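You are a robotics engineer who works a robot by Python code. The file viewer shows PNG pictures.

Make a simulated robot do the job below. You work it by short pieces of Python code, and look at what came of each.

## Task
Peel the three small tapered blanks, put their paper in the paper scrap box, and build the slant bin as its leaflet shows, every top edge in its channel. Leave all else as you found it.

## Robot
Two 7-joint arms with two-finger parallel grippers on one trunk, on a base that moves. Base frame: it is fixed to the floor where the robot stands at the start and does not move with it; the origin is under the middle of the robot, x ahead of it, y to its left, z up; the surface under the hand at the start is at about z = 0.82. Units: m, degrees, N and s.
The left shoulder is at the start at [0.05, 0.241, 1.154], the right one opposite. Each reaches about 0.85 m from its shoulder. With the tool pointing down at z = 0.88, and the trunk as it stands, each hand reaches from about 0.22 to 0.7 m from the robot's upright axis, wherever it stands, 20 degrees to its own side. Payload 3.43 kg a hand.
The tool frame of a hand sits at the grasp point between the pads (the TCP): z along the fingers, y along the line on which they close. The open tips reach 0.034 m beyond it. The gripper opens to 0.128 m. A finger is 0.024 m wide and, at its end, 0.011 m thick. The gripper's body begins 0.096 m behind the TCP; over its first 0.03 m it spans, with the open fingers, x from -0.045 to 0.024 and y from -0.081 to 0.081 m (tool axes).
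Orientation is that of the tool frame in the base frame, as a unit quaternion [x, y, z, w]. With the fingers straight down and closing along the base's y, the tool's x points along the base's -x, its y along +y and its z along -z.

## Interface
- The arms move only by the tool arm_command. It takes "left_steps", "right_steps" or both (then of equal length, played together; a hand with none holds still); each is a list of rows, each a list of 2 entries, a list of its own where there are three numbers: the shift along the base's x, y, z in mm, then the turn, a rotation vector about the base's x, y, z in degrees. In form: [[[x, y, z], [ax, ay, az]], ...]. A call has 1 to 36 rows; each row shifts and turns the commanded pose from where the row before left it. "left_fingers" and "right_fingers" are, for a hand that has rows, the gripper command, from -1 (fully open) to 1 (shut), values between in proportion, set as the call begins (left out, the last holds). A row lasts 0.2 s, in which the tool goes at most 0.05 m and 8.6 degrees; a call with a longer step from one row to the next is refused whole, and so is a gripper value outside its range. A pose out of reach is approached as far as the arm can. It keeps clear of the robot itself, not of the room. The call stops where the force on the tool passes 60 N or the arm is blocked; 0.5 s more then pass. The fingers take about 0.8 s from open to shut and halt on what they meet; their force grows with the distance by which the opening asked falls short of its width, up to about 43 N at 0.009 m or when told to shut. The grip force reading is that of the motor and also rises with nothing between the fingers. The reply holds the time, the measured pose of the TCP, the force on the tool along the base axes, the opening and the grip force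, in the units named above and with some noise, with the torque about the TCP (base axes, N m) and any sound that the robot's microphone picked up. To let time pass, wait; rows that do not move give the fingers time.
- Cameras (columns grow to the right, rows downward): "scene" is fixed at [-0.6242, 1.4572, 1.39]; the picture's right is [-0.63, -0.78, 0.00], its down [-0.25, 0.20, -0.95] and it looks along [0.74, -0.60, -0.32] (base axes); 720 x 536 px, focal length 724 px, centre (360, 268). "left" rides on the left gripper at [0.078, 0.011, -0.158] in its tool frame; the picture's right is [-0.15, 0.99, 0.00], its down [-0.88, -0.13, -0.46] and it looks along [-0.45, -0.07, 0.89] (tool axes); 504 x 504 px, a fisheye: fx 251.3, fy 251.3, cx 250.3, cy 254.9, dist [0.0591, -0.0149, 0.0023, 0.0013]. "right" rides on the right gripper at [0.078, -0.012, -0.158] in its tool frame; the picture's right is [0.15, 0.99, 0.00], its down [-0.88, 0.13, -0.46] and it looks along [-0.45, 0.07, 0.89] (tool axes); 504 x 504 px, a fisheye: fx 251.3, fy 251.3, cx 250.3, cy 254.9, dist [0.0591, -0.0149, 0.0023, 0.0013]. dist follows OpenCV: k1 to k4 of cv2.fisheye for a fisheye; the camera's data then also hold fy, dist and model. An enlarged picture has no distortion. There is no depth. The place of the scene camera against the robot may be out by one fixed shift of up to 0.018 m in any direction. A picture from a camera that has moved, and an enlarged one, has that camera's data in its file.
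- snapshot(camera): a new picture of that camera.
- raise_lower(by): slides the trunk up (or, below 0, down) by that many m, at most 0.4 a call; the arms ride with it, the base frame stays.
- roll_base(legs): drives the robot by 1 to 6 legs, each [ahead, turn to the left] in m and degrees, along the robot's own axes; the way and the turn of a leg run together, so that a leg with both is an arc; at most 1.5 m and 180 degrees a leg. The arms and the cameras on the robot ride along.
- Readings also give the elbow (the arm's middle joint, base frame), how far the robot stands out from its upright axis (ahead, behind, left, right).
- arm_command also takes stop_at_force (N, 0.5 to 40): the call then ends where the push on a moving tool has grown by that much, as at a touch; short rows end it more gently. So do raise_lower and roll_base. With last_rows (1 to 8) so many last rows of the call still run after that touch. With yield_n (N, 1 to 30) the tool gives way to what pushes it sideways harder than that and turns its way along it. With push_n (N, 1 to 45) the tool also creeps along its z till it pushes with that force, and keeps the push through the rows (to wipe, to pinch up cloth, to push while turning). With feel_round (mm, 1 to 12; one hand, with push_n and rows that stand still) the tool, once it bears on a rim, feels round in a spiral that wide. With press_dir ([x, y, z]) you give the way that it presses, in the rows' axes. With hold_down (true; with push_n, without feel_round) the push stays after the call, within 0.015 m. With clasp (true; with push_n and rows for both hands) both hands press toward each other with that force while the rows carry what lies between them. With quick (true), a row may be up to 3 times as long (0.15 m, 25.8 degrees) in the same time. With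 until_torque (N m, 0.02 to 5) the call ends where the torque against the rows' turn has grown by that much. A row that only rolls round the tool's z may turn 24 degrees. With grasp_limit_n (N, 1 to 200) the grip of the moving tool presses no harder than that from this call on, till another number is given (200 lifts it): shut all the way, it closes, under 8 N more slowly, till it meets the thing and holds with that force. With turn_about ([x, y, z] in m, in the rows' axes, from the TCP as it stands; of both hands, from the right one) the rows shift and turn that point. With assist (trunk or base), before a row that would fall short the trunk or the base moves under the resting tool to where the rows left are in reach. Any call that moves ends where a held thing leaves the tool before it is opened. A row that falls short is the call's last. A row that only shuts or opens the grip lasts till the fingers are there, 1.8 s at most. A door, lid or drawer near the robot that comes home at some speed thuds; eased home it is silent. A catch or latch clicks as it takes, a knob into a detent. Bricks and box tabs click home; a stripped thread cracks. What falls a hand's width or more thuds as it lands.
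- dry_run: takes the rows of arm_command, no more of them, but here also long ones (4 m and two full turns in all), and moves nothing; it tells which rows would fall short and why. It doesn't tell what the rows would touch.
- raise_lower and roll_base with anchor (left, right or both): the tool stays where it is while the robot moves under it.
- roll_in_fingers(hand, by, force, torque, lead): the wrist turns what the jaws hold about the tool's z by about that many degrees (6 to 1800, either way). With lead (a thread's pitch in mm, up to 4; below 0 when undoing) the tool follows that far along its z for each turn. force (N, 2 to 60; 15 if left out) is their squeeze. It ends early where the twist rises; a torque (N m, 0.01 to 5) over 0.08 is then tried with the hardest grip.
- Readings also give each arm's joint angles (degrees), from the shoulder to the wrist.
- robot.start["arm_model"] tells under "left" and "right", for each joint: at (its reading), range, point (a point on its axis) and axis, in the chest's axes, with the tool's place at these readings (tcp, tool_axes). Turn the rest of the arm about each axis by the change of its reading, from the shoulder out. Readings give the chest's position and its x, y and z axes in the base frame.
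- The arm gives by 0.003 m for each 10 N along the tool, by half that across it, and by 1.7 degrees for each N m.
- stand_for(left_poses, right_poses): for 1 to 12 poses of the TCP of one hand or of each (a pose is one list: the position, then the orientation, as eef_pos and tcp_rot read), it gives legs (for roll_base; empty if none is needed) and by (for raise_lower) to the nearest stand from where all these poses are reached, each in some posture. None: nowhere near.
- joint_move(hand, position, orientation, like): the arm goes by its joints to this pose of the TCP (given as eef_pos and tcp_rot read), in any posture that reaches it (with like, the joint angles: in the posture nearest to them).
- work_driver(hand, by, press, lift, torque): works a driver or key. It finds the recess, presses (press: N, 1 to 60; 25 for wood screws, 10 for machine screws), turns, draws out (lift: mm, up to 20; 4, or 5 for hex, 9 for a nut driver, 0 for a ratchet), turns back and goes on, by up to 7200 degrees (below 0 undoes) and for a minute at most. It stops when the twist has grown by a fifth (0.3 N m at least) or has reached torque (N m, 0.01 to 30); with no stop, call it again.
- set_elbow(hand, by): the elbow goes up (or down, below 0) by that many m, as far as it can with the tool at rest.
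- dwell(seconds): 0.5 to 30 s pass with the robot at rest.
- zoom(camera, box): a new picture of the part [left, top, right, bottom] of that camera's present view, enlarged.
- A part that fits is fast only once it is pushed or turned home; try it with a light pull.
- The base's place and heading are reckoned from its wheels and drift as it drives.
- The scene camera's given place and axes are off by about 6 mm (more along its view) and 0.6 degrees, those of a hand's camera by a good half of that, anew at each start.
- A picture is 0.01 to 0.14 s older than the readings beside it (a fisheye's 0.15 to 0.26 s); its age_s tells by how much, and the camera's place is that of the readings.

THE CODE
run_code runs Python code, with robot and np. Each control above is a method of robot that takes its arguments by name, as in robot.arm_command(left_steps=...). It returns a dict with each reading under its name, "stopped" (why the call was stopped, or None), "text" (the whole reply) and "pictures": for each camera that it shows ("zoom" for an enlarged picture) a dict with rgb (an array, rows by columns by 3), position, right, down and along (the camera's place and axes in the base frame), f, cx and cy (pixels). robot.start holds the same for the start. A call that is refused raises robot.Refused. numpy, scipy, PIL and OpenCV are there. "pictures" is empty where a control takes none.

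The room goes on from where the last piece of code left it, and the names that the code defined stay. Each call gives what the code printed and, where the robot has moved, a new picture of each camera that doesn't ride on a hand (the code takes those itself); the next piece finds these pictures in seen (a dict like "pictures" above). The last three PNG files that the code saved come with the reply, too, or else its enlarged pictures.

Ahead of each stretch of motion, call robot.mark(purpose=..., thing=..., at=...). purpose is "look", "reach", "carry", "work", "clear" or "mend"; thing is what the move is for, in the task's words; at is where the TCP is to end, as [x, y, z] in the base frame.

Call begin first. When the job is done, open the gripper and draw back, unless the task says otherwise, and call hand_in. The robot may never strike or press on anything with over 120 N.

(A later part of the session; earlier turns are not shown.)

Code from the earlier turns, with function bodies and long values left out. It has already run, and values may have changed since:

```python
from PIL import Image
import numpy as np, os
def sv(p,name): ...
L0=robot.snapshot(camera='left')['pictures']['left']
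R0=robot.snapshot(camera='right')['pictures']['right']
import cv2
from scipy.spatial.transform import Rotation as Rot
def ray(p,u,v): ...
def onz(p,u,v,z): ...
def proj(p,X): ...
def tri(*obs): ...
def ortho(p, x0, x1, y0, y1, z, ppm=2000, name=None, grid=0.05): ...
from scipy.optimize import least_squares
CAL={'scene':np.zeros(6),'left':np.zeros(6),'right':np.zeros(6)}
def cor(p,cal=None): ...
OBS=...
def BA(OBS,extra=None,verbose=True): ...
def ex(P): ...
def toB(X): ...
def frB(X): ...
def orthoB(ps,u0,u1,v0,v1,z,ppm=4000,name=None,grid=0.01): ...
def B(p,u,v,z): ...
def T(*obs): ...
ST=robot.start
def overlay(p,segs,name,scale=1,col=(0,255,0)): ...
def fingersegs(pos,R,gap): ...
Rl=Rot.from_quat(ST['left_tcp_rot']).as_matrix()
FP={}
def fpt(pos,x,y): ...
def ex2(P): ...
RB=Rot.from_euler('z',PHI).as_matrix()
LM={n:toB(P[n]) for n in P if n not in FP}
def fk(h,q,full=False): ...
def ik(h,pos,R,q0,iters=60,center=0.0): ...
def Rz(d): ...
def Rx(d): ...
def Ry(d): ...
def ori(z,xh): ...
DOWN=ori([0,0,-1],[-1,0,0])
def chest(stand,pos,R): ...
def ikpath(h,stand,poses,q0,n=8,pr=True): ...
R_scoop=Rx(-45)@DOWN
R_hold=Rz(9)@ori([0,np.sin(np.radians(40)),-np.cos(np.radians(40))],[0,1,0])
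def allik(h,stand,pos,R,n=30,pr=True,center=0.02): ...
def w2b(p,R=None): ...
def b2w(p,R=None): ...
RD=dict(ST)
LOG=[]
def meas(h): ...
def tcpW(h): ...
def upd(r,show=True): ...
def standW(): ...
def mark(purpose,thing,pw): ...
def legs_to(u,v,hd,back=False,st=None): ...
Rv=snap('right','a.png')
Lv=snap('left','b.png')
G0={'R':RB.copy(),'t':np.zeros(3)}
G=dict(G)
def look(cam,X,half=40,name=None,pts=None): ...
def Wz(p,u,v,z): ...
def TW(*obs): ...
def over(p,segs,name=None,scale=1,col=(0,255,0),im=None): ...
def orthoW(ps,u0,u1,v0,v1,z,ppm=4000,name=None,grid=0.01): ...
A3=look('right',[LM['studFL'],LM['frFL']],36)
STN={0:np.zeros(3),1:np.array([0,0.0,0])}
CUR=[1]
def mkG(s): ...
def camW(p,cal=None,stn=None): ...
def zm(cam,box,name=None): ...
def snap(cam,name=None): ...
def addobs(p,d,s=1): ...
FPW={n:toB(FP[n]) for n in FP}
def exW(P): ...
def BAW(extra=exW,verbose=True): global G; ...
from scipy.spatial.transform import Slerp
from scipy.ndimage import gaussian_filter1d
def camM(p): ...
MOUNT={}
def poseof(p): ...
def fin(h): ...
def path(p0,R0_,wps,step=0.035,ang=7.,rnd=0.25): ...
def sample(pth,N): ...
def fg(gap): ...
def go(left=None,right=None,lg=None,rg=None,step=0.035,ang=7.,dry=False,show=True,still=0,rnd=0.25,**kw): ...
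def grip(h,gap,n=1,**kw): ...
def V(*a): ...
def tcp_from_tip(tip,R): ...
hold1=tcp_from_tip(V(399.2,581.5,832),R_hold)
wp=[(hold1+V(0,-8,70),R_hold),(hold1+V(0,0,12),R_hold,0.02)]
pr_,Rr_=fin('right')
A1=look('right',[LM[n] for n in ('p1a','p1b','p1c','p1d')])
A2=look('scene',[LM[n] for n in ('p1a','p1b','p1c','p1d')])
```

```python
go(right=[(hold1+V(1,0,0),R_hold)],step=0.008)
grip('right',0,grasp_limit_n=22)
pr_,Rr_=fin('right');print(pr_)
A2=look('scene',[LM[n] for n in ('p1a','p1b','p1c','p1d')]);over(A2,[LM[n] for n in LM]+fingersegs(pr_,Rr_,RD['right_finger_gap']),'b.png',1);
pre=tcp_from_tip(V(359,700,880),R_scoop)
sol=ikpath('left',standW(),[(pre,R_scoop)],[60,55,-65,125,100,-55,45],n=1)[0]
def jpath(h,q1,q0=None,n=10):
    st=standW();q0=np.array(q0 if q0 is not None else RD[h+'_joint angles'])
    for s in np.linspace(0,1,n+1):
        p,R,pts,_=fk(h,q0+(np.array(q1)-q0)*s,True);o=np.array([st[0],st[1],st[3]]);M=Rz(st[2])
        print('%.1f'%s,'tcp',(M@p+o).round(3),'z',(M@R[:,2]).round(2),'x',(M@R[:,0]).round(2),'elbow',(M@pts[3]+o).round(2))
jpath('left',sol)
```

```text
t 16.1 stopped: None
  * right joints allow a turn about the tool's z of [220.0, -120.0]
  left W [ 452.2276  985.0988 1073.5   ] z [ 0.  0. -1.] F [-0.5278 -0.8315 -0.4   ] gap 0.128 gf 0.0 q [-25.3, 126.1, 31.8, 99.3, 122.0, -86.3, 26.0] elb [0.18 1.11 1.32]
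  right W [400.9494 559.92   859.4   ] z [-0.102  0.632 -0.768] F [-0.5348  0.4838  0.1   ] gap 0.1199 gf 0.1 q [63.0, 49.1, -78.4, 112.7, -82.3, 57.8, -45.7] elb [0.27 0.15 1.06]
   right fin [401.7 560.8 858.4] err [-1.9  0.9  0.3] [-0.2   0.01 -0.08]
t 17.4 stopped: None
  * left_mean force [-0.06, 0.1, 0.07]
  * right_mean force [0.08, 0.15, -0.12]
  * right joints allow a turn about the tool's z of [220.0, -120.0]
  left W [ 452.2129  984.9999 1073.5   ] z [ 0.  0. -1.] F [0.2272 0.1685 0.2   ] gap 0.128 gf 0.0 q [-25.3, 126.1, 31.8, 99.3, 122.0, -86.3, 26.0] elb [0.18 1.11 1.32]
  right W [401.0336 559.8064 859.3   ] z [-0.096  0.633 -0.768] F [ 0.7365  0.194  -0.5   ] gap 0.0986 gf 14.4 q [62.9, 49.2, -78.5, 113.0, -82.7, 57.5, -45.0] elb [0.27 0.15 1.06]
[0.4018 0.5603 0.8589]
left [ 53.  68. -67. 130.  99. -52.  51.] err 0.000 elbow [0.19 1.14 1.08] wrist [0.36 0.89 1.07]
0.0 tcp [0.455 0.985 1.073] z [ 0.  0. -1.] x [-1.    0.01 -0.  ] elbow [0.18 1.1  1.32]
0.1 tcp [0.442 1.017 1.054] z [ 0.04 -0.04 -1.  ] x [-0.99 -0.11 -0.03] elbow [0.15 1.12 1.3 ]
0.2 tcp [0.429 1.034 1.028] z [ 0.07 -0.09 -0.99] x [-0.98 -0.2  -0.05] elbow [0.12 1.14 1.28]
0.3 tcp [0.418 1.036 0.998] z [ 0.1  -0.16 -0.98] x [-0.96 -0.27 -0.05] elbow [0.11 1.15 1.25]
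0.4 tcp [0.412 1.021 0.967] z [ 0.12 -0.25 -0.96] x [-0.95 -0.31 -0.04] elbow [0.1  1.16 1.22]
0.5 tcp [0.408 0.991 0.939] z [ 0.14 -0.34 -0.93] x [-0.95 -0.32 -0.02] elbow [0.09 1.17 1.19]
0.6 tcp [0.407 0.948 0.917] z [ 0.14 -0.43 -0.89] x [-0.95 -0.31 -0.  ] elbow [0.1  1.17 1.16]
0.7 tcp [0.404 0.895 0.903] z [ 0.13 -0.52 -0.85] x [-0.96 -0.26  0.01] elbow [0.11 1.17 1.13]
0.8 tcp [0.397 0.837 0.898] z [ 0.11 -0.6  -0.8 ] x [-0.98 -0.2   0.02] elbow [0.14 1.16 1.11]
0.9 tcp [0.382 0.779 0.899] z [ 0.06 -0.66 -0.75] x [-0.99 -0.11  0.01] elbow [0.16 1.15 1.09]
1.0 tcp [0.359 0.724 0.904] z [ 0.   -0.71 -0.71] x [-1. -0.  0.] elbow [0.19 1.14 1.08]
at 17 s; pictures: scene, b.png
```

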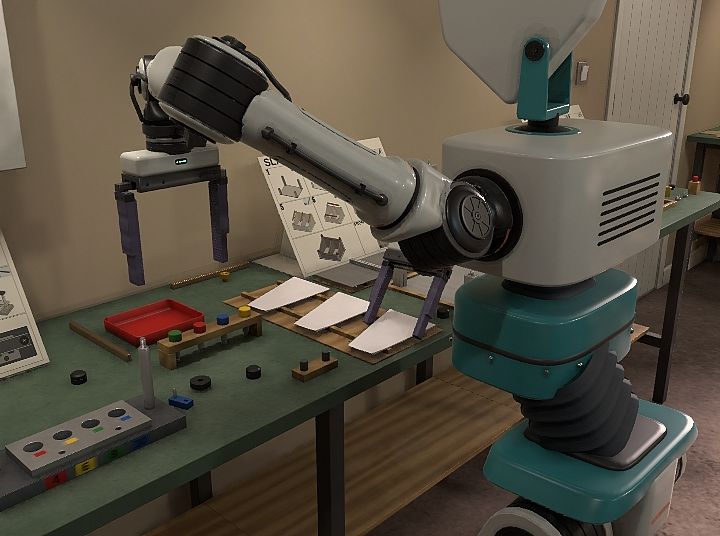

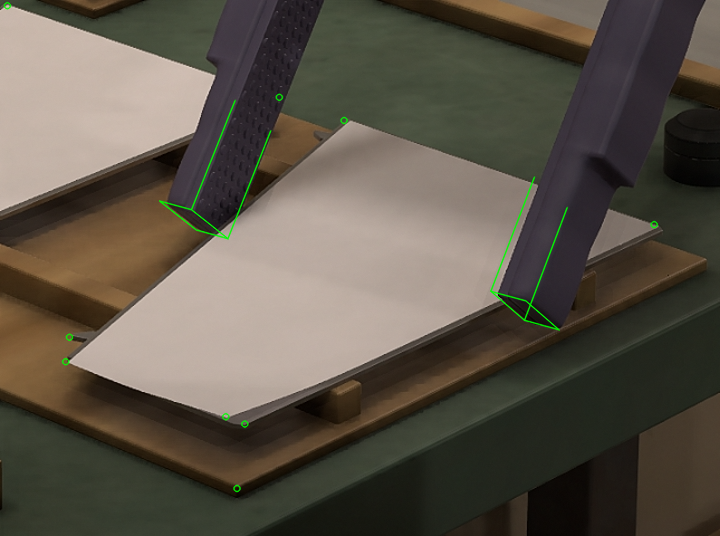

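```python
for tgt,R,like in ((V(375,790,1030),Rx(-30)@DOWN,[75,72,-75,125,110,-60,50]),(V(370,770,1000),Rx(-35)@DOWN,[60,70,-65,128,105,-58,50])):
    sol=ikpath('left',standW(),[(tgt,R)],like,n=1)[0]
    jpath('left',sol)
```

```text
left [ 87.  70. -70. 126. 116. -79.  59.] err 0.000 elbow [0.21 1.14 1.15] wrist [0.37 0.91 1.23]
0.0 tcp [0.455 0.985 1.073] z [ 0.  0. -1.] x [-1.    0.01 -0.  ] elbow [0.18 1.1  1.32]
0.1 tcp [0.435 1.017 1.075] z [ 0.04 -0.04 -1.  ] x [-0.99 -0.13 -0.04] elbow [0.14 1.12 1.31]
0.2 tcp [0.417 1.034 1.067] z [ 0.08 -0.11 -0.99] x [-0.97 -0.24 -0.05] elbow [0.11 1.14 1.29]
0.3 tcp [0.404 1.035 1.054] z [ 0.11 -0.2  -0.97] x [-0.95 -0.32 -0.04] elbow [0.09 1.15 1.26]
0.4 tcp [0.398 1.02  1.039] z [ 0.13 -0.29 -0.95] x [-0.93 -0.36 -0.02] elbow [0.08 1.16 1.22]
0.5 tcp [0.397 0.992 1.026] z [ 0.14 -0.38 -0.92] x [-0.93 -0.36  0.  ] elbow [0.08 1.17 1.19]
0.6 tcp [0.399 0.955 1.019] z [ 0.13 -0.45 -0.88] x [-0.94 -0.33  0.03] elbow [0.09 1.17 1.17]
0.7 tcp [0.4   0.912 1.018] z [ 0.11 -0.51 -0.85] x [-0.96 -0.27  0.04] elbow [0.12 1.17 1.15]
0.8 tcp [0.397 0.867 1.021] z [ 0.07 -0.54 -0.84] x [-0.98 -0.19  0.04] elbow [0.15 1.16 1.14]
0.9 tcp [0.388 0.825 1.026] z [ 0.03 -0.54 -0.84] x [-1.   -0.09  0.02] elbow [0.18 1.16 1.14]
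1.0 tcp [0.375 0.79  1.03 ] z [ 0.   -0.5  -0.87] x [-1. -0.  0.] elbow [0.21 1.14 1.15]
left [ 71.  70. -60. 129. 111. -73.  59.] err 0.000 elbow [0.2  1.14 1.12] wrist [0.37 0.91 1.19]
0.0 tcp [0.455 0.985 1.073] z [ 0.  0. -1.] x [-1.    0.01 -0.  ] elbow [0.18 1.1  1.32]
0.1 tcp [0.437 1.014 1.069] z [ 0.04 -0.04 -1.  ] x [-0.99 -0.11 -0.03] elbow [0.14 1.12 1.31]
0.2 tcp [0.421 1.029 1.057] z [ 0.07 -0.1  -0.99] x [-0.97 -0.22 -0.05] elbow [0.12 1.14 1.28]
0.3 tcp [0.409 1.029 1.04 ] z [ 0.1  -0.18 -0.98] x [-0.96 -0.29 -0.04] elbow [0.1  1.15 1.26]
0.4 tcp [0.402 1.015 1.022] z [ 0.12 -0.27 -0.96] x [-0.94 -0.33 -0.03] elbow [0.09 1.16 1.23]
0.5 tcp [0.4   0.988 1.007] z [ 0.13 -0.35 -0.93] x [-0.94 -0.34 -0.01] elbow [0.09 1.17 1.2 ]
0.6 tcp [0.4   0.95  0.996] z [ 0.13 -0.43 -0.89] x [-0.95 -0.32  0.01] elbow [0.1  1.17 1.17]
0.7 tcp [0.4   0.906 0.992] z [ 0.11 -0.5  -0.86] x [-0.96 -0.27  0.03] elbow [0.11 1.17 1.14]
0.8 tcp [0.396 0.859 0.992] z [ 0.08 -0.55 -0.83] x [-0.98 -0.19  0.03] elbow [0.14 1.17 1.13]
0.9 tcp [0.386 0.812 0.996] z [ 0.04 -0.58 -0.82] x [-0.99 -0.1   0.02] elbow [0.17 1.16 1.12]
1.0 tcp [0.37 0.77 1.  ] z [ 0.   -0.57 -0.82] x [-1. -0.  0.] elbow [0.2  1.14 1.12]
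at 17 s; pictures: none, as the robot has not moved
```

```python
CMD={'right':(hold1+V(-0.5,0,0),R_hold)}
def start_pose(h):
    p,R=fin(h)
    if h in CMD and np.linalg.norm(CMD[h][0]-p)<0.006 and Rot.from_matrix(CMD[h][1]@R.T).magnitude()<0.05: return CMD[h]
    return p,R
def go(left=None,right=None,lg=None,rg=None,step=0.035,ang=7.,dry=False,show=True,still=0,rnd=0.25,**kw):
    sp={h:start_pose(h) for h,w in (('left',left),('right',right)) if w}
    pt={h:path(*sp[h],w,step,ang,rnd) for h,w in (('left',left),('right',right)) if w}
    c=max(p[0] for p in pt.values());N=max(1,int(np.ceil(c-1e-6)));N+=(N>=3)
    rows={h:sample(p,N)+[[[0,0,0],[0,0,0]]]*still for h,p in pt.items()};N+=still
    fingers={h+'_fingers':(1. if g==0 else fg(g)) for h,g in (('left',lg),('right',rg)) if g is not None}
    for h in ('left','right'):
        if h+'_fingers' in fingers and h not in rows: rows[h]=[[[0,0,0],[0,0,0]]]*N
    if dry:
        print(N,robot.dry_run(**{h+'_steps':r[:36] for h,r in rows.items()})['text']);return
    for i in range(0,N,36):
        r=robot.arm_command(**{h+'_steps':x[i:i+36] for h,x in rows.items()},**(fingers if i==0 else {}),**kw)
        upd(r,show and (i+36>=N or bool(r['stopped'])))
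        if r['stopped']: break
    for h in pt:
        if r['stopped']: CMD.pop(h,None)
        else: CMD[h]=(pt[h][1][-1].copy(),Rot.from_quat(pt[h][2][-1]).as_matrix())
        if show:
            p,R=fin(h);Rt=Rot.from_quat(pt[h][2][-1]).as_matrix()
            print('  ',h,'fin',(p*1000).round(1),'err',((p-pt[h][1][-1])*1000).round(1),Rot.from_matrix(R@Rt.T).as_rotvec(degrees=True).round(2))
    return r
def jmove(h,p,R,like):
    pb,Rb=w2b(p,R)
    r=upd(robot.joint_move(hand=h,position=[float(x) for x in pb],orientation=[float(x) for x in Rot.from_matrix(Rb).as_quat()],like=[float(x) for x in like]))
    CMD.pop(h,None);return r
def edge_tcp(e,R,gap): return e-R[:,1]*gap/2-0.034*R[:,2]
GS=0.022
pre=edge_tcp(V(359,692,839),R_scoop,GS)
mark('reach','paper corner of first blank',pre)
jmove('left',V(375,790,1030),Rx(-30)@DOWN,[87,70,-70,126,116,-79,59])
go(left=[(pre+V(0,5,40),R_scoop),(pre,R_scoop,0.02)],lg=GS)
pl_,Rl_=fin('left');sg=fingersegs(pl_,Rl_,RD['left_finger_gap'])
A1=look('left',[LM['p1a'],LM['p1b']],42);over(A1,[LM[n] for n in LM]+sg,'a.png',2)
A2=look('scene',[LM['p1a']],25);over(A2,[LM[n] for n in LM]+sg,'b.png',1);
A3=look('right',[LM['p1a'],LM['p1b']],42);over(A3,[LM[n] for n in LM]+sg,'c.png',2);
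```

```text
t 21.5 stopped: None
  left W [ 375.1306  789.195  1029.5   ] z [ 0.    -0.502 -0.865] F [ 0.3663 -0.2566 -0.3   ] gap 0.128 gf 0.0 q [84.7, 68.9, -66.2, 125.8, 115.2, -80.4, 59.4] elb [0.21 1.14 1.15]
  right W [401.2315 559.777  859.2   ] z [-0.092  0.632 -0.769] F [ 0.4907 -0.7805  0.2   ] gap 0.0982 gf 20.8 q [63.3, 49.3, -78.7, 113.2, -82.5, 57.4, -44.9] elb [0.27 0.16 1.06]
t 23.5 stopped: None
  * left joints allow a turn about the tool's z of [220.0, -120.0]
  left W [358.8205 710.6383 869.3   ] z [ 0.008 -0.704 -0.711] F [0.0147 0.0989 0.3   ] gap 0.0223 gf 0.0 q [60.4, 65.9, -81.1, 128.3, 95.7, -44.7, 50.8] elb [0.21 1.13 1.08]
  right W [401.0189 559.7075 859.2   ] z [-0.092  0.632 -0.769] F [ 0.4907 -0.7805 -0.1   ] gap 0.0982 gf 20.8 q [63.5, 49.4, -78.6, 113.3, -82.5, 57.5, -44.8] elb [0.26 0.15 1.06]
   left fin [357.3 709.1 871. ] err [-1.7  0.8  0.1] [ 0.21 -0.24 -0.01]
at 24 s; pictures: scene, a.png, b.png, c.png
```

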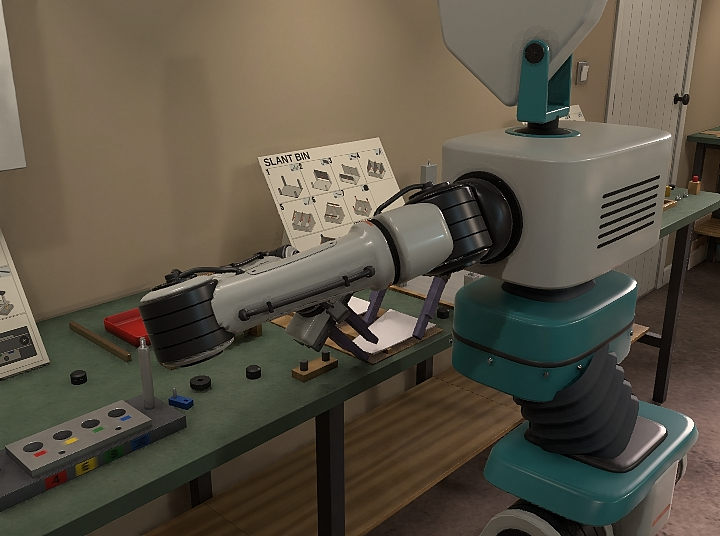

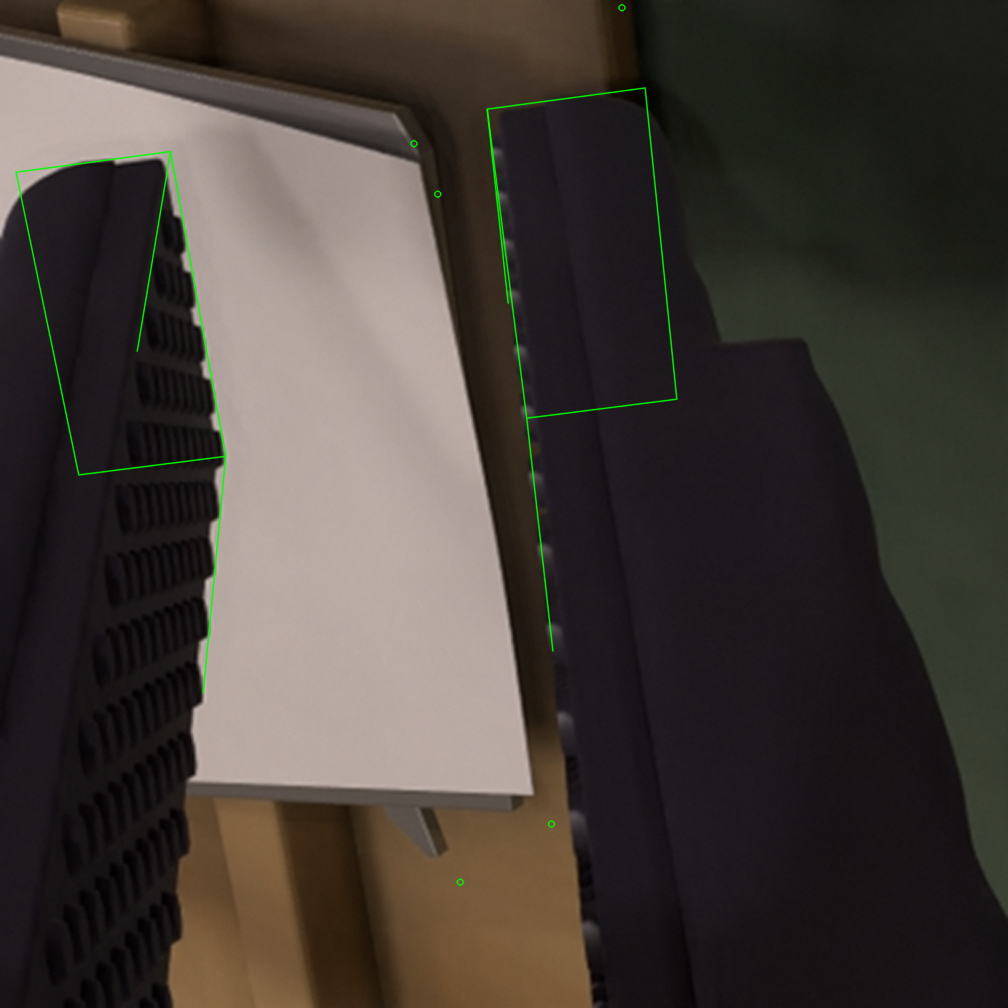

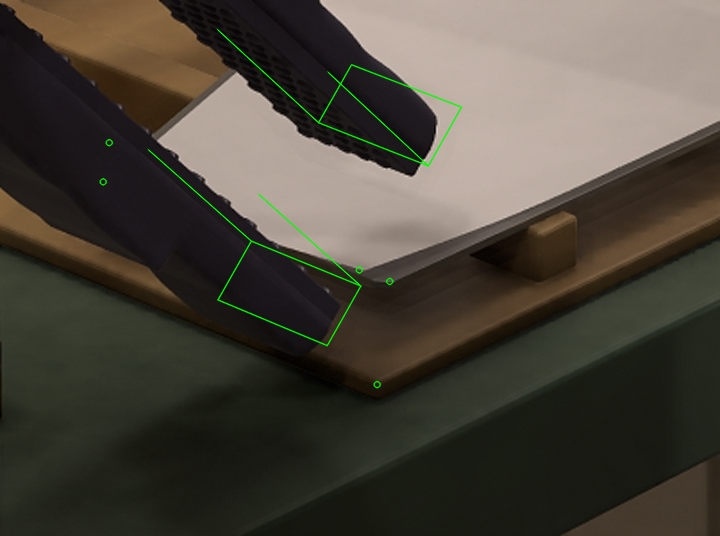

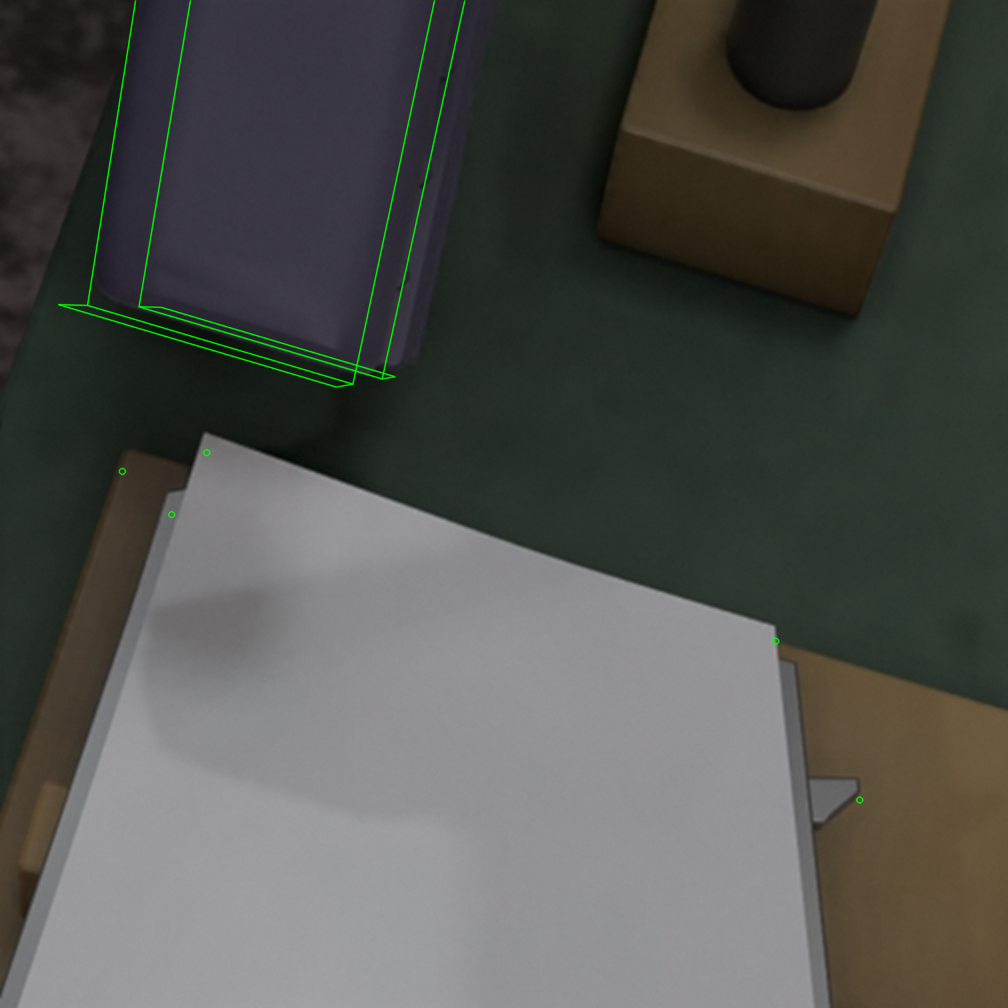

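```python
def local(obs,prior=0.003,objprior=0.002,verbose=True):
    # obs: (pic, body, Xw, u, v); bodies: 'w','left','right','obj' ; unknown translations
    idx={'left':0,'right':3,'obj':6}
    rays=[(ray(camW(p),u,v),p['cam'],b,np.array(X)) for p,b,X,u,v in obs]
    def res(x):
        r=[]
        for (o,d),c,b,X in rays:
            if c in idx: o=o+x[idx[c]:idx[c]+3]
            if b in idx: X=X+x[idx[b]:idx[b]+3]
            w=X-o;r.append((w-d*(w@d))/0.0003)
        return np.r_[np.concatenate(r),x[:6]/prior,x[6:8]/objprior,x[8]/0.0005]
    s=least_squares(res,np.zeros(9),loss='soft_l1',x_scale=0.001)
    if verbose: print('res',(np.linalg.norm(s.fun[:3*len(obs)].reshape(-1,3),axis=1)*0.3).round(1),'dL',s.x[:3]*1000,'dR',s.x[3:6]*1000,'dObj',s.x[6:]*1000)
    return s.x[:3],s.x[3:6],s.x[6:]
def h2(u,v,s=2): return (u+.5)/s-.5,(v+.5)/s-.5
def fc(pos,R,gap,sx,sy): return pos+R@np.array([sx*.0115,sy*(gap/2+.0007),.034])
g=RD['left_finger_gap']
obs=[(A1,'obj',LM['p1a'],*h2(420,161)),(A1,'obj',LM['p1b'],*h2(532,795)),(A1,'obj',LM['b1a'],*h2(397,113)),(A1,'obj',LM['ear1'],*h2(441,853)),
(A2,'left',fc(pl_,Rl_,g,1,1),339,309),(A2,'left',fc(pl_,Rl_,g,1,-1),414,176),(A2,'obj',LM['p1a'],363,270),(A2,'obj',LM['b1a'],394,281),
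(A3,'obj',LM['p1a'],*h2(205,433)),(A3,'obj',LM['p1b'],*h2(775,626)),(A3,'obj',LM['b1a'],*h2(167,493)),(A3,'w',LM['board'],*h2(127,452)),
(A3,'left',fc(pl_,Rl_,g,-1,1),*h2(400,368))]
dL,dR,dO=local(obs)
print('lower edge true',(pl_+Rl_@np.array([0,g/2,.034])+dL)*1000,'paper corner',(LM['p1a']+dO)*1000)
print(RD['robot x, y, heading'],RD['chest position'],RD['chest axes'])
for l in LOG: print(l['robot x, y, heading'],l['chest position'],l['chest axes'][2])
print(fin('left')[0],fin('right')[0])
sv(A2,'a.png')
```

```text
res [0.4 0.3 0.5 0.5 2.3 1.3 0.6 0.7 0.2 0.3 0.2 0.1 0.4] dL [ 1.897   0.8533 -1.5688] dR [-0.2992 -0.7315 -1.774 ] dObj [-0.9202  0.0939 -0.4525]
lower edge true [359.3636 693.9026 837.4058] paper corner [354.1582 683.001  834.6593]
[-0.0656, 0.629, 7.6] [-0.0658, 0.6284, 1.1485] [[0.9905, 0.1377, 0.0], [-0.1377, 0.9905, 0.0], [0.0, 0.0, 1.0]]
[-0.0656, 0.629, 7.6] [-0.0672, 0.628, 1.1546] [-0.0001, 0.0002, 1.0]
[-0.0656, 0.629, 7.6] [-0.067, 0.6285, 1.1525] [0.0, 0.0, 1.0]
[-0.0656, 0.629, 7.6] [-0.0671, 0.6285, 1.1525] [0.0, 0.0, 1.0]
[-0.0656, 0.629, 7.6] [-0.067, 0.6285, 1.1525] [0.0, 0.0, 1.0]
[-0.0656, 0.629, 7.6] [-0.0657, 0.6272, 1.1512] [0.0, 0.0, 1.0]
[-0.0656, 0.629, 7.6] [-0.0658, 0.6284, 1.1485] [0.0, 0.0, 1.0]
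[0.3573 0.7091 0.871 ] [0.4017 0.5603 0.8588]
at 24 s; pictures: a.png
```

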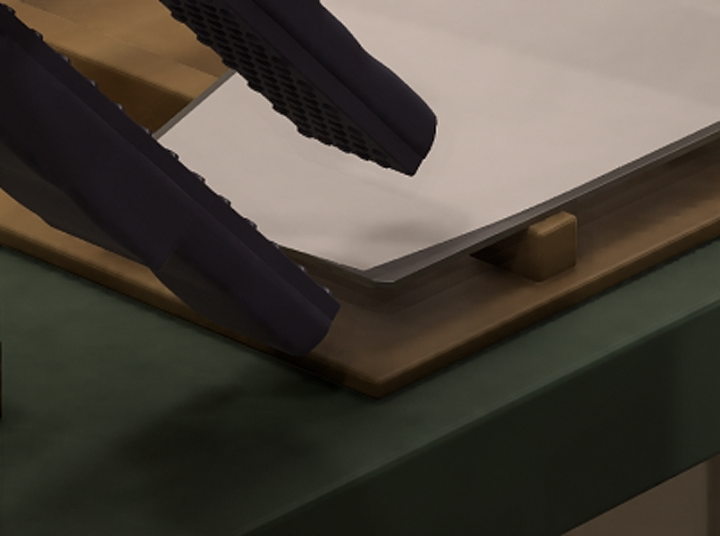

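```python
A1b=look('left',[LM['p1a'],LM['p1b']],42);print(A1b['age_s'],A1['age_s'],np.abs(A1b['rgb'].astype(int)-A1['rgb']).mean(),A1b['position']-A1['position'])
upd(robot.dwell(seconds=0.5))
pl_,Rl_=fin('left');sg=fingersegs(pl_,Rl_,RD['left_finger_gap']);print(pl_)
A1=look('left',[LM['p1a'],LM['p1b']],42);over(A1,[LM[n] for n in LM]+sg,'a.png',2)
A2=look('scene',[LM['p1a']],25);over(A2,[LM[n] for n in LM]+sg,'b.png',1);
A3=look('right',[LM['p1a'],LM['p1b']],42);over(A3,[LM[n] for n in LM]+sg,'c.png',2);
```

```text
0.237 0.237 2.0952354707315024 [0. 0. 0.]
t 24.0 stopped: None
  * left_mean force [0.03, 0.07, -0.27]
  * right_mean force [-0.26, -0.3, 0.21]
  left W [358.6374 710.7666 869.6   ] z [ 0.008 -0.702 -0.712] F [-0.2821  0.143  -0.2   ] gap 0.0223 gf 0.0 q [60.5, 65.9, -81.1, 128.3, 95.7, -44.7, 50.9] elb [0.21 1.13 1.08]
  right W [401.0189 559.7075 859.2   ] z [-0.092  0.632 -0.769] F [-0.1576 -0.381  -0.3   ] gap 0.0982 gf 20.9 q [63.5, 49.4, -78.6, 113.3, -82.5, 57.5, -44.8] elb [0.26 0.15 1.06]
[0.3571 0.7092 0.8712]
at 24 s; pictures: scene, a.png, b.png, c.png
```

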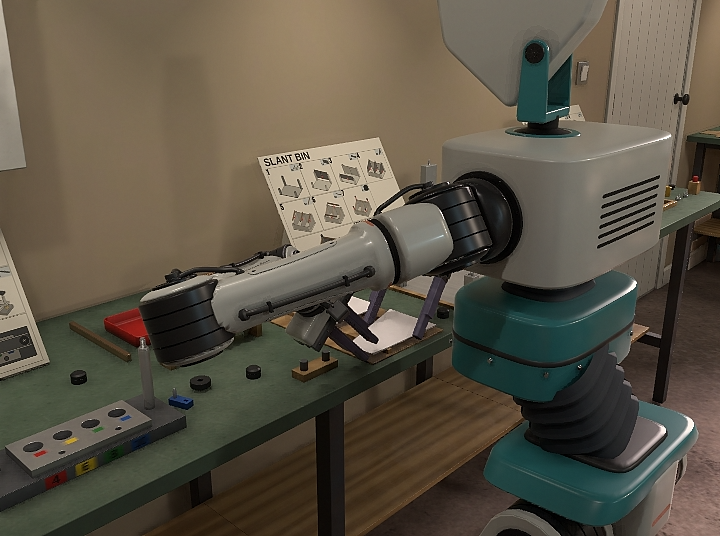

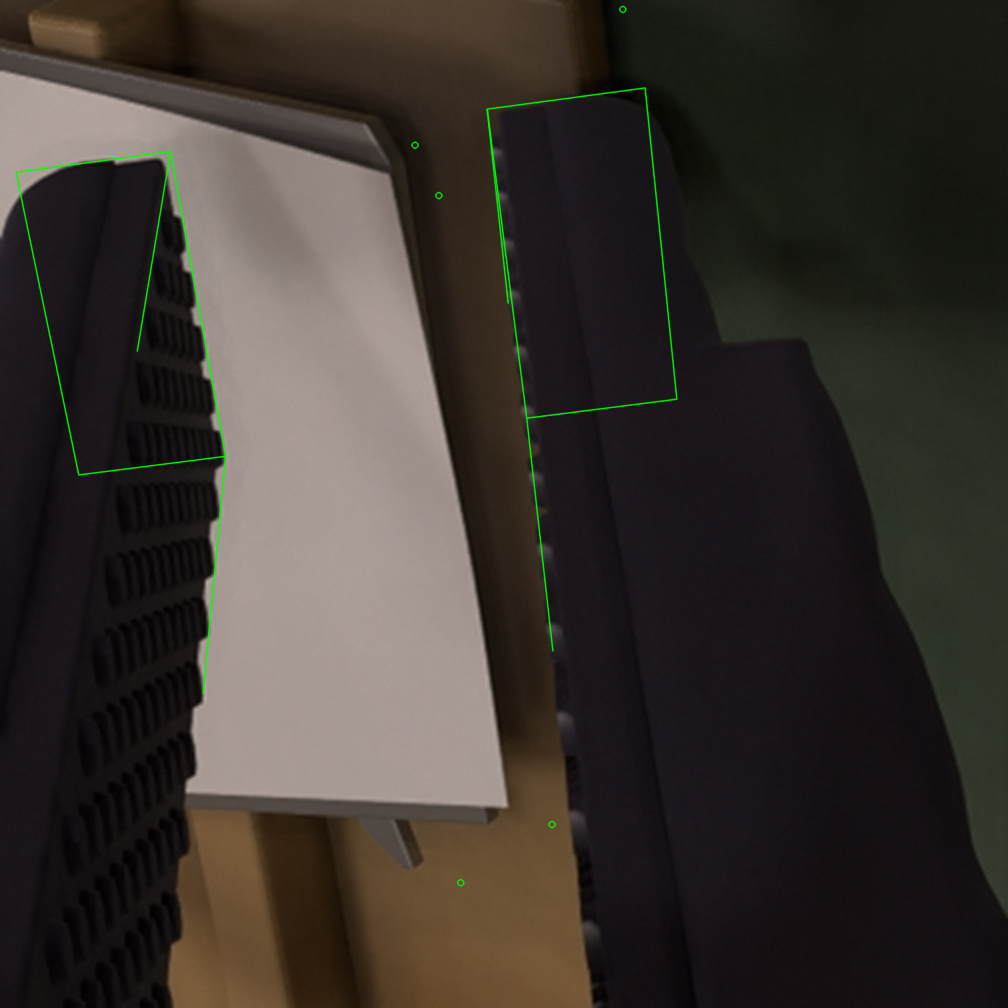

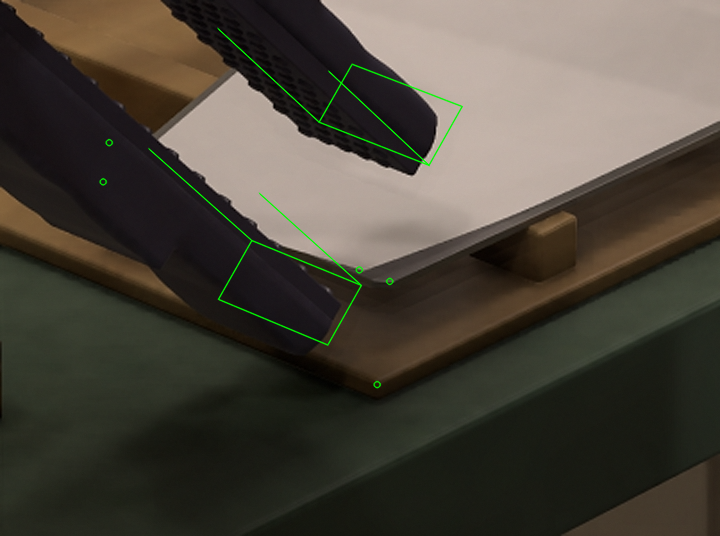

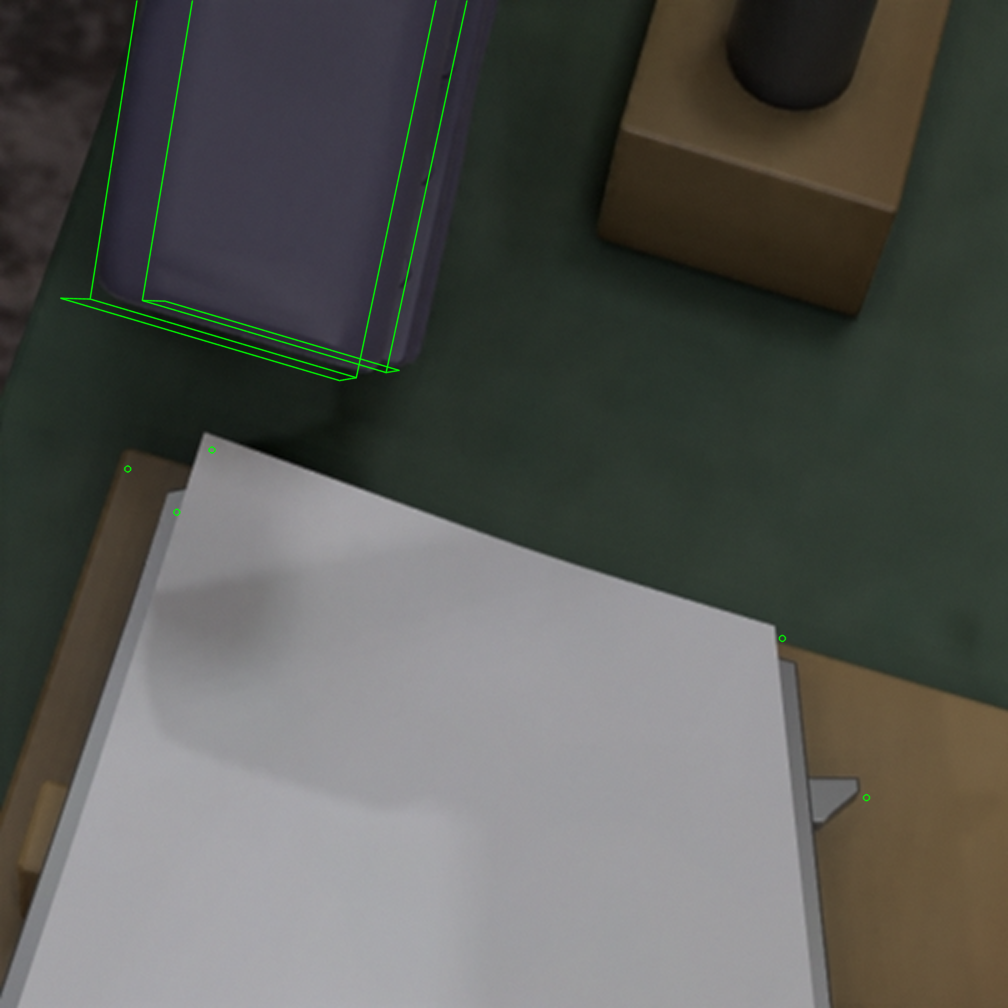

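```python
obs=[(A1,'obj',LM['p1a'],*h2(390,174)),(A1,'obj',LM['p1b'],*h2(508,807)),(A1,'obj',LM['b1a'],*h2(367,124)),(A1,'obj',LM['ear1'],*h2(419,864)),
(A2,'left',fc(pl_,Rl_,g,1,1),340,308),(A2,'left',fc(pl_,Rl_,g,1,-1),414,175),(A2,'obj',LM['p1a'],363,270),(A2,'obj',LM['b1a'],394,281),
(A3,'obj',LM['p1a'],*h2(205,433)),(A3,'obj',LM['p1b'],*h2(775,626)),(A3,'obj',LM['b1a'],*h2(167,493)),(A3,'w',LM['board'],*h2(127,452)),
(A3,'left',fc(pl_,Rl_,g,-1,1),*h2(402,365))]
dL,dR,dO=local(obs)
e_true=pl_+Rl_@np.array([0,g/2,.034])+dL
print('lower edge true',e_true*1000,'paper corner',(LM['p1a']+dO)*1000,'blank corner',(LM['b1a']+dO)*1000)
```

```text
res [0.1 0.1 0.1 0.3 0.7 0.2 0.1 0.1 0.1 0.3 0.3 0.  0.1] dL [ 1.6918  1.7809 -2.6907] dR [ 0.2857 -0.9767 -1.0492] dObj [-0.7046 -0.3386 -0.0423]
lower edge true [358.9407 694.9409 836.4998] paper corner [354.3738 682.5685 835.0695] blank corner [352.389  677.4258 831.8909]
at 24 s; pictures: none, as the robot has not moved
```

```python
c0=CMD['left'][0].copy();ecmd0=e_true.copy()
def E(u,v,z): return c0+V(u,v,z)-ecmd0
mark('work','paper corner of first blank',E(359,674,838.8))
go(left=[(E(359,687,832.2),R_scoop,0.004),(E(359,680.9,831.7),R_scoop,0.002),(E(359,674,838.8),R_scoop,0.002)],rnd=0,still=1)
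def peek():
    global A1,A2,A3
    A1=look('left',[LM['p1a']+V(10,-10,5)],48,'a.png')
    A2=look('scene',[LM['p1a']+V(0,-10,5)],25,'b.png')
    A3=look('right',[LM['p1a']+V(15,-10,5)],42,'c.png')
peek()
```

```text
t 26.8 stopped: None
  * left joints allow a turn about the tool's z of [230.0, -110.0]
  left W [360.8046 690.6302 872.8   ] z [ 0.008 -0.702 -0.712] F [0.3006 0.6631 0.1   ] gap 0.0223 gf 0.1 q [61.1, 61.8, -81.3, 128.3, 91.5, -45.0, 56.7] elb [0.23 1.12 1.08]
  right W [401.2021 559.5792 859.2   ] z [-0.092  0.632 -0.769] F [-0.5718 -1.1283  0.1   ] gap 0.0981 gf 20.1 q [63.5, 49.4, -78.6, 113.3, -82.5, 57.6, -44.8] elb [0.26 0.15 1.06]
   left fin [359.4 688.8 872.6] err [ 0.4  1.5 -0.6] [ 0.21 -0.24 -0.03]
at 27 s; pictures: scene, a.png, b.png, c.png
```

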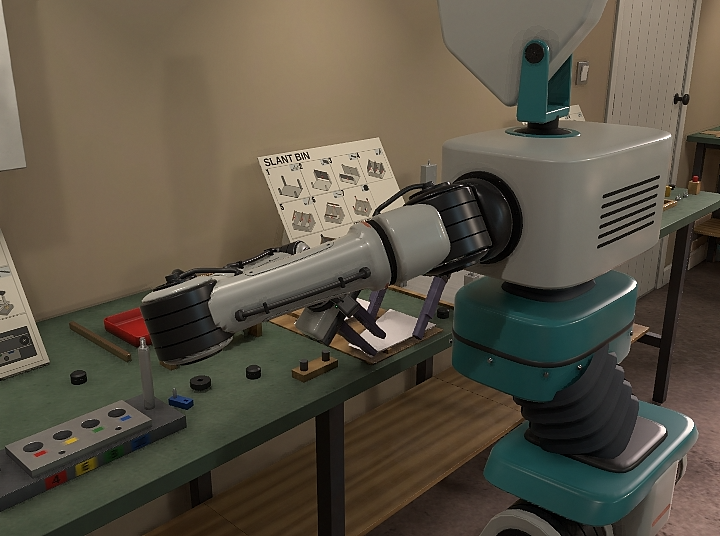

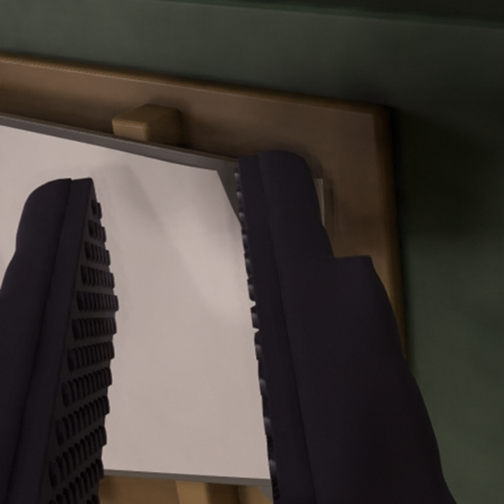

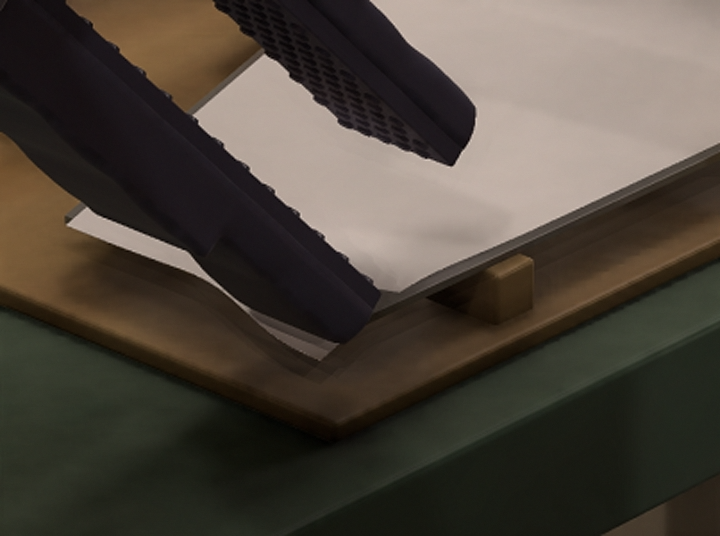

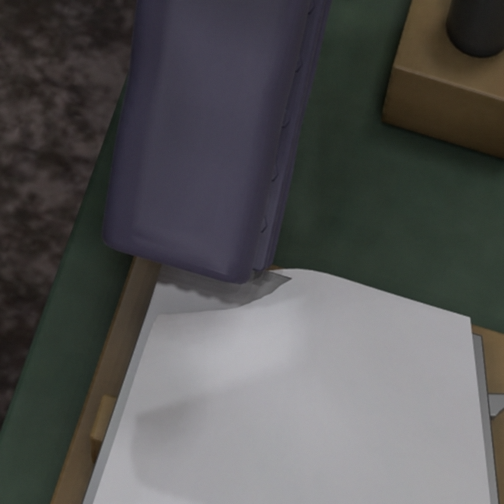

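```python
pl_,Rl_=fin('left');print('edge now',(pl_+Rl_@np.array([0,g/2,.034])+dL)*1000)
B2=look('scene',[V(358,675,830)],13,'a.png')
blank=lambda k=0,d=np.zeros(3):[np.array([V(353.1,677.8,832),V(355.1,679.8,832),V(415,679.8,832),V(474,501.6,832),V(353.1,501.6,832),V(353.1,677.8,832)])+V(142.5*k,0,0)+d]
over(B2,blank(0,dO)+fingersegs(pl_+dL,Rl_,g),'b.png')
B1=look('left',[V(358,675,832)],22,'c.png')
for z in (0.823,0.826,0.829,0.832): print(z,Wz(A2,321,361,z)*1000)
print(TW((A2,398,291),(A1,217,170)),TW((A2,398,291),(A3,152,316)))
```

```text
edge now [361.2257 674.5483 837.8824]
0.823 [359.2848 677.0086 823.    ]
0.826 [355.094  681.6071 826.    ]
0.829 [350.9032 686.2057 829.    ]
0.832 [346.7125 690.8042 832.    ]
(array([0.3553, 0.6615, 0.8321]), array([1.0696, 1.0696])) (array([0.3537, 0.6642, 0.8329]), array([0.2832, 0.2832]))
at 27 s; pictures: a.png, b.png, c.png
```

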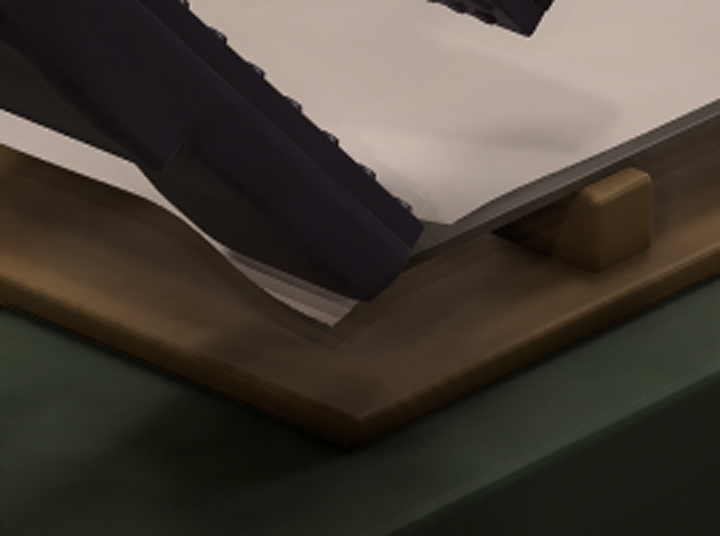

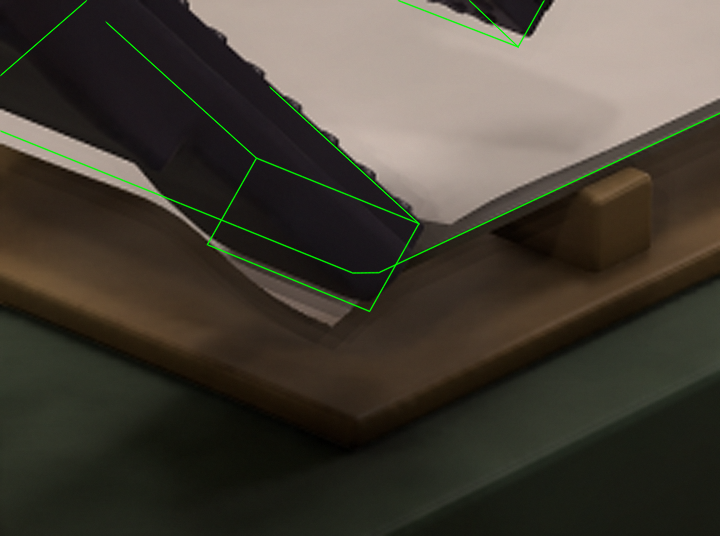

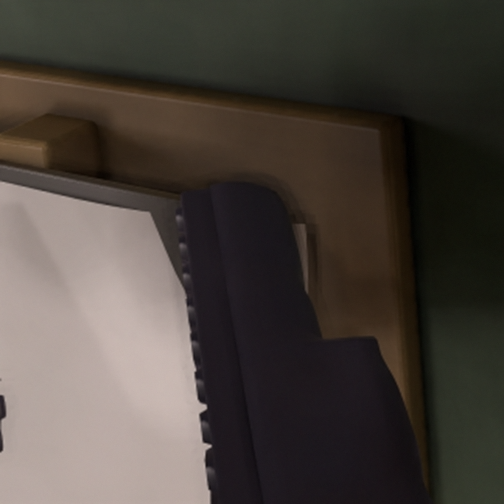

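```python
mark('mend','paper corner of first blank',E(357,692,842))
go(left=[(E(358,678,843),R_scoop,0.004),(E(357,692,842),R_scoop,0.005)],still=2)
peek()
```

```text
t 28.5 stopped: None
  * left_mean force [-0.29, 0.32, 0.35]
  * right_mean force [0.2, -0.28, -0.17]
  * left joints allow a turn about the tool's z of [220.0, -120.0]
  left W [357.4095 708.6237 874.1   ] z [ 0.008 -0.704 -0.711] F [ 0.2527 -0.3408 -0.8   ] gap 0.0223 gf 0.1 q [60.6, 65.4, -80.4, 128.9, 95.1, -45.3, 52.4] elb [0.21 1.13 1.08]
  right W [401.1179 559.6928 859.2   ] z [-0.092  0.632 -0.769] F [ 1.1283 -0.5718  0.2   ] gap 0.0981 gf 20.5 q [63.5, 49.4, -78.6, 113.3, -82.5, 57.5, -44.7] elb [0.26 0.15 1.06]
   left fin [357.  705.9 874.6] err [-0.   0.6 -1.7] [ 0.23 -0.23  0.09]
at 29 s; pictures: scene, a.png, b.png, c.png
```

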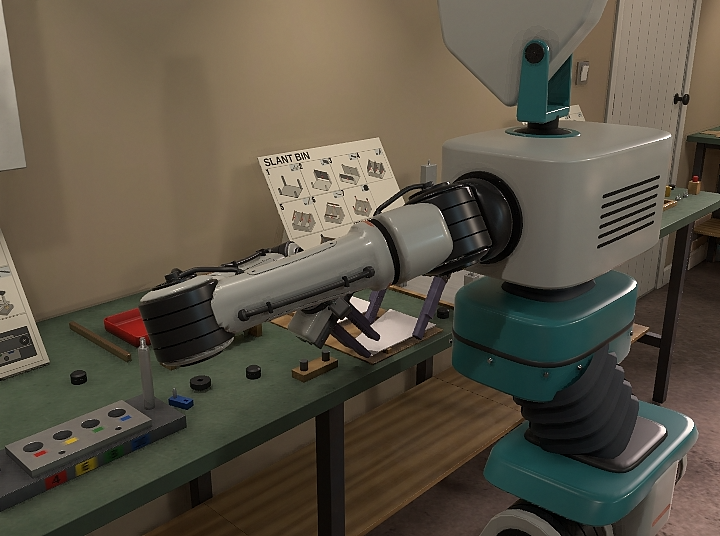

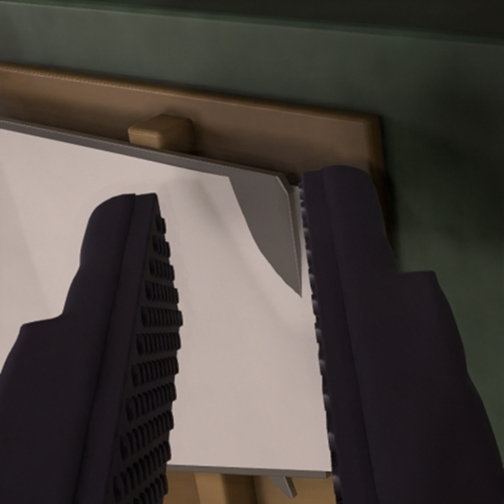

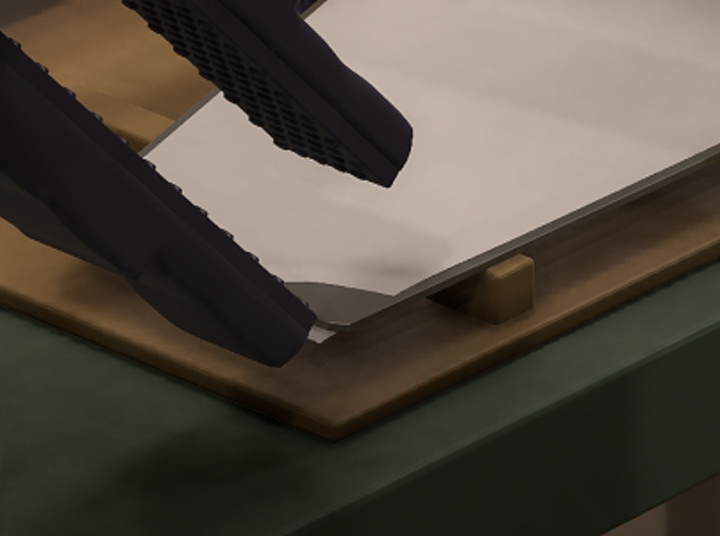

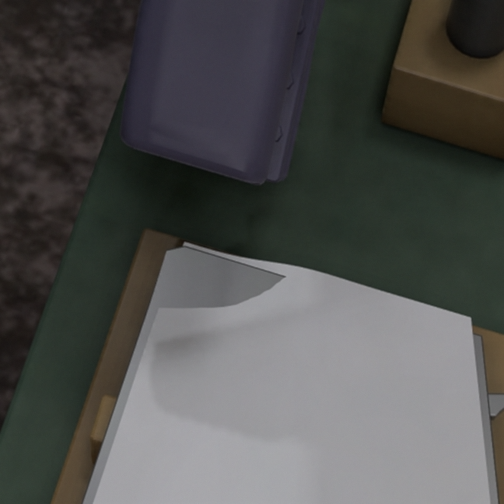

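```python
B1=look('left',[V(362,672,832)],24,'a.png');B2=look('scene',[V(360,675,831)],12,'b.png');B3=look('right',[V(365,675,832)],22,'c.png')
```

```text
at 29 s; pictures: a.png, b.png, c.png
```

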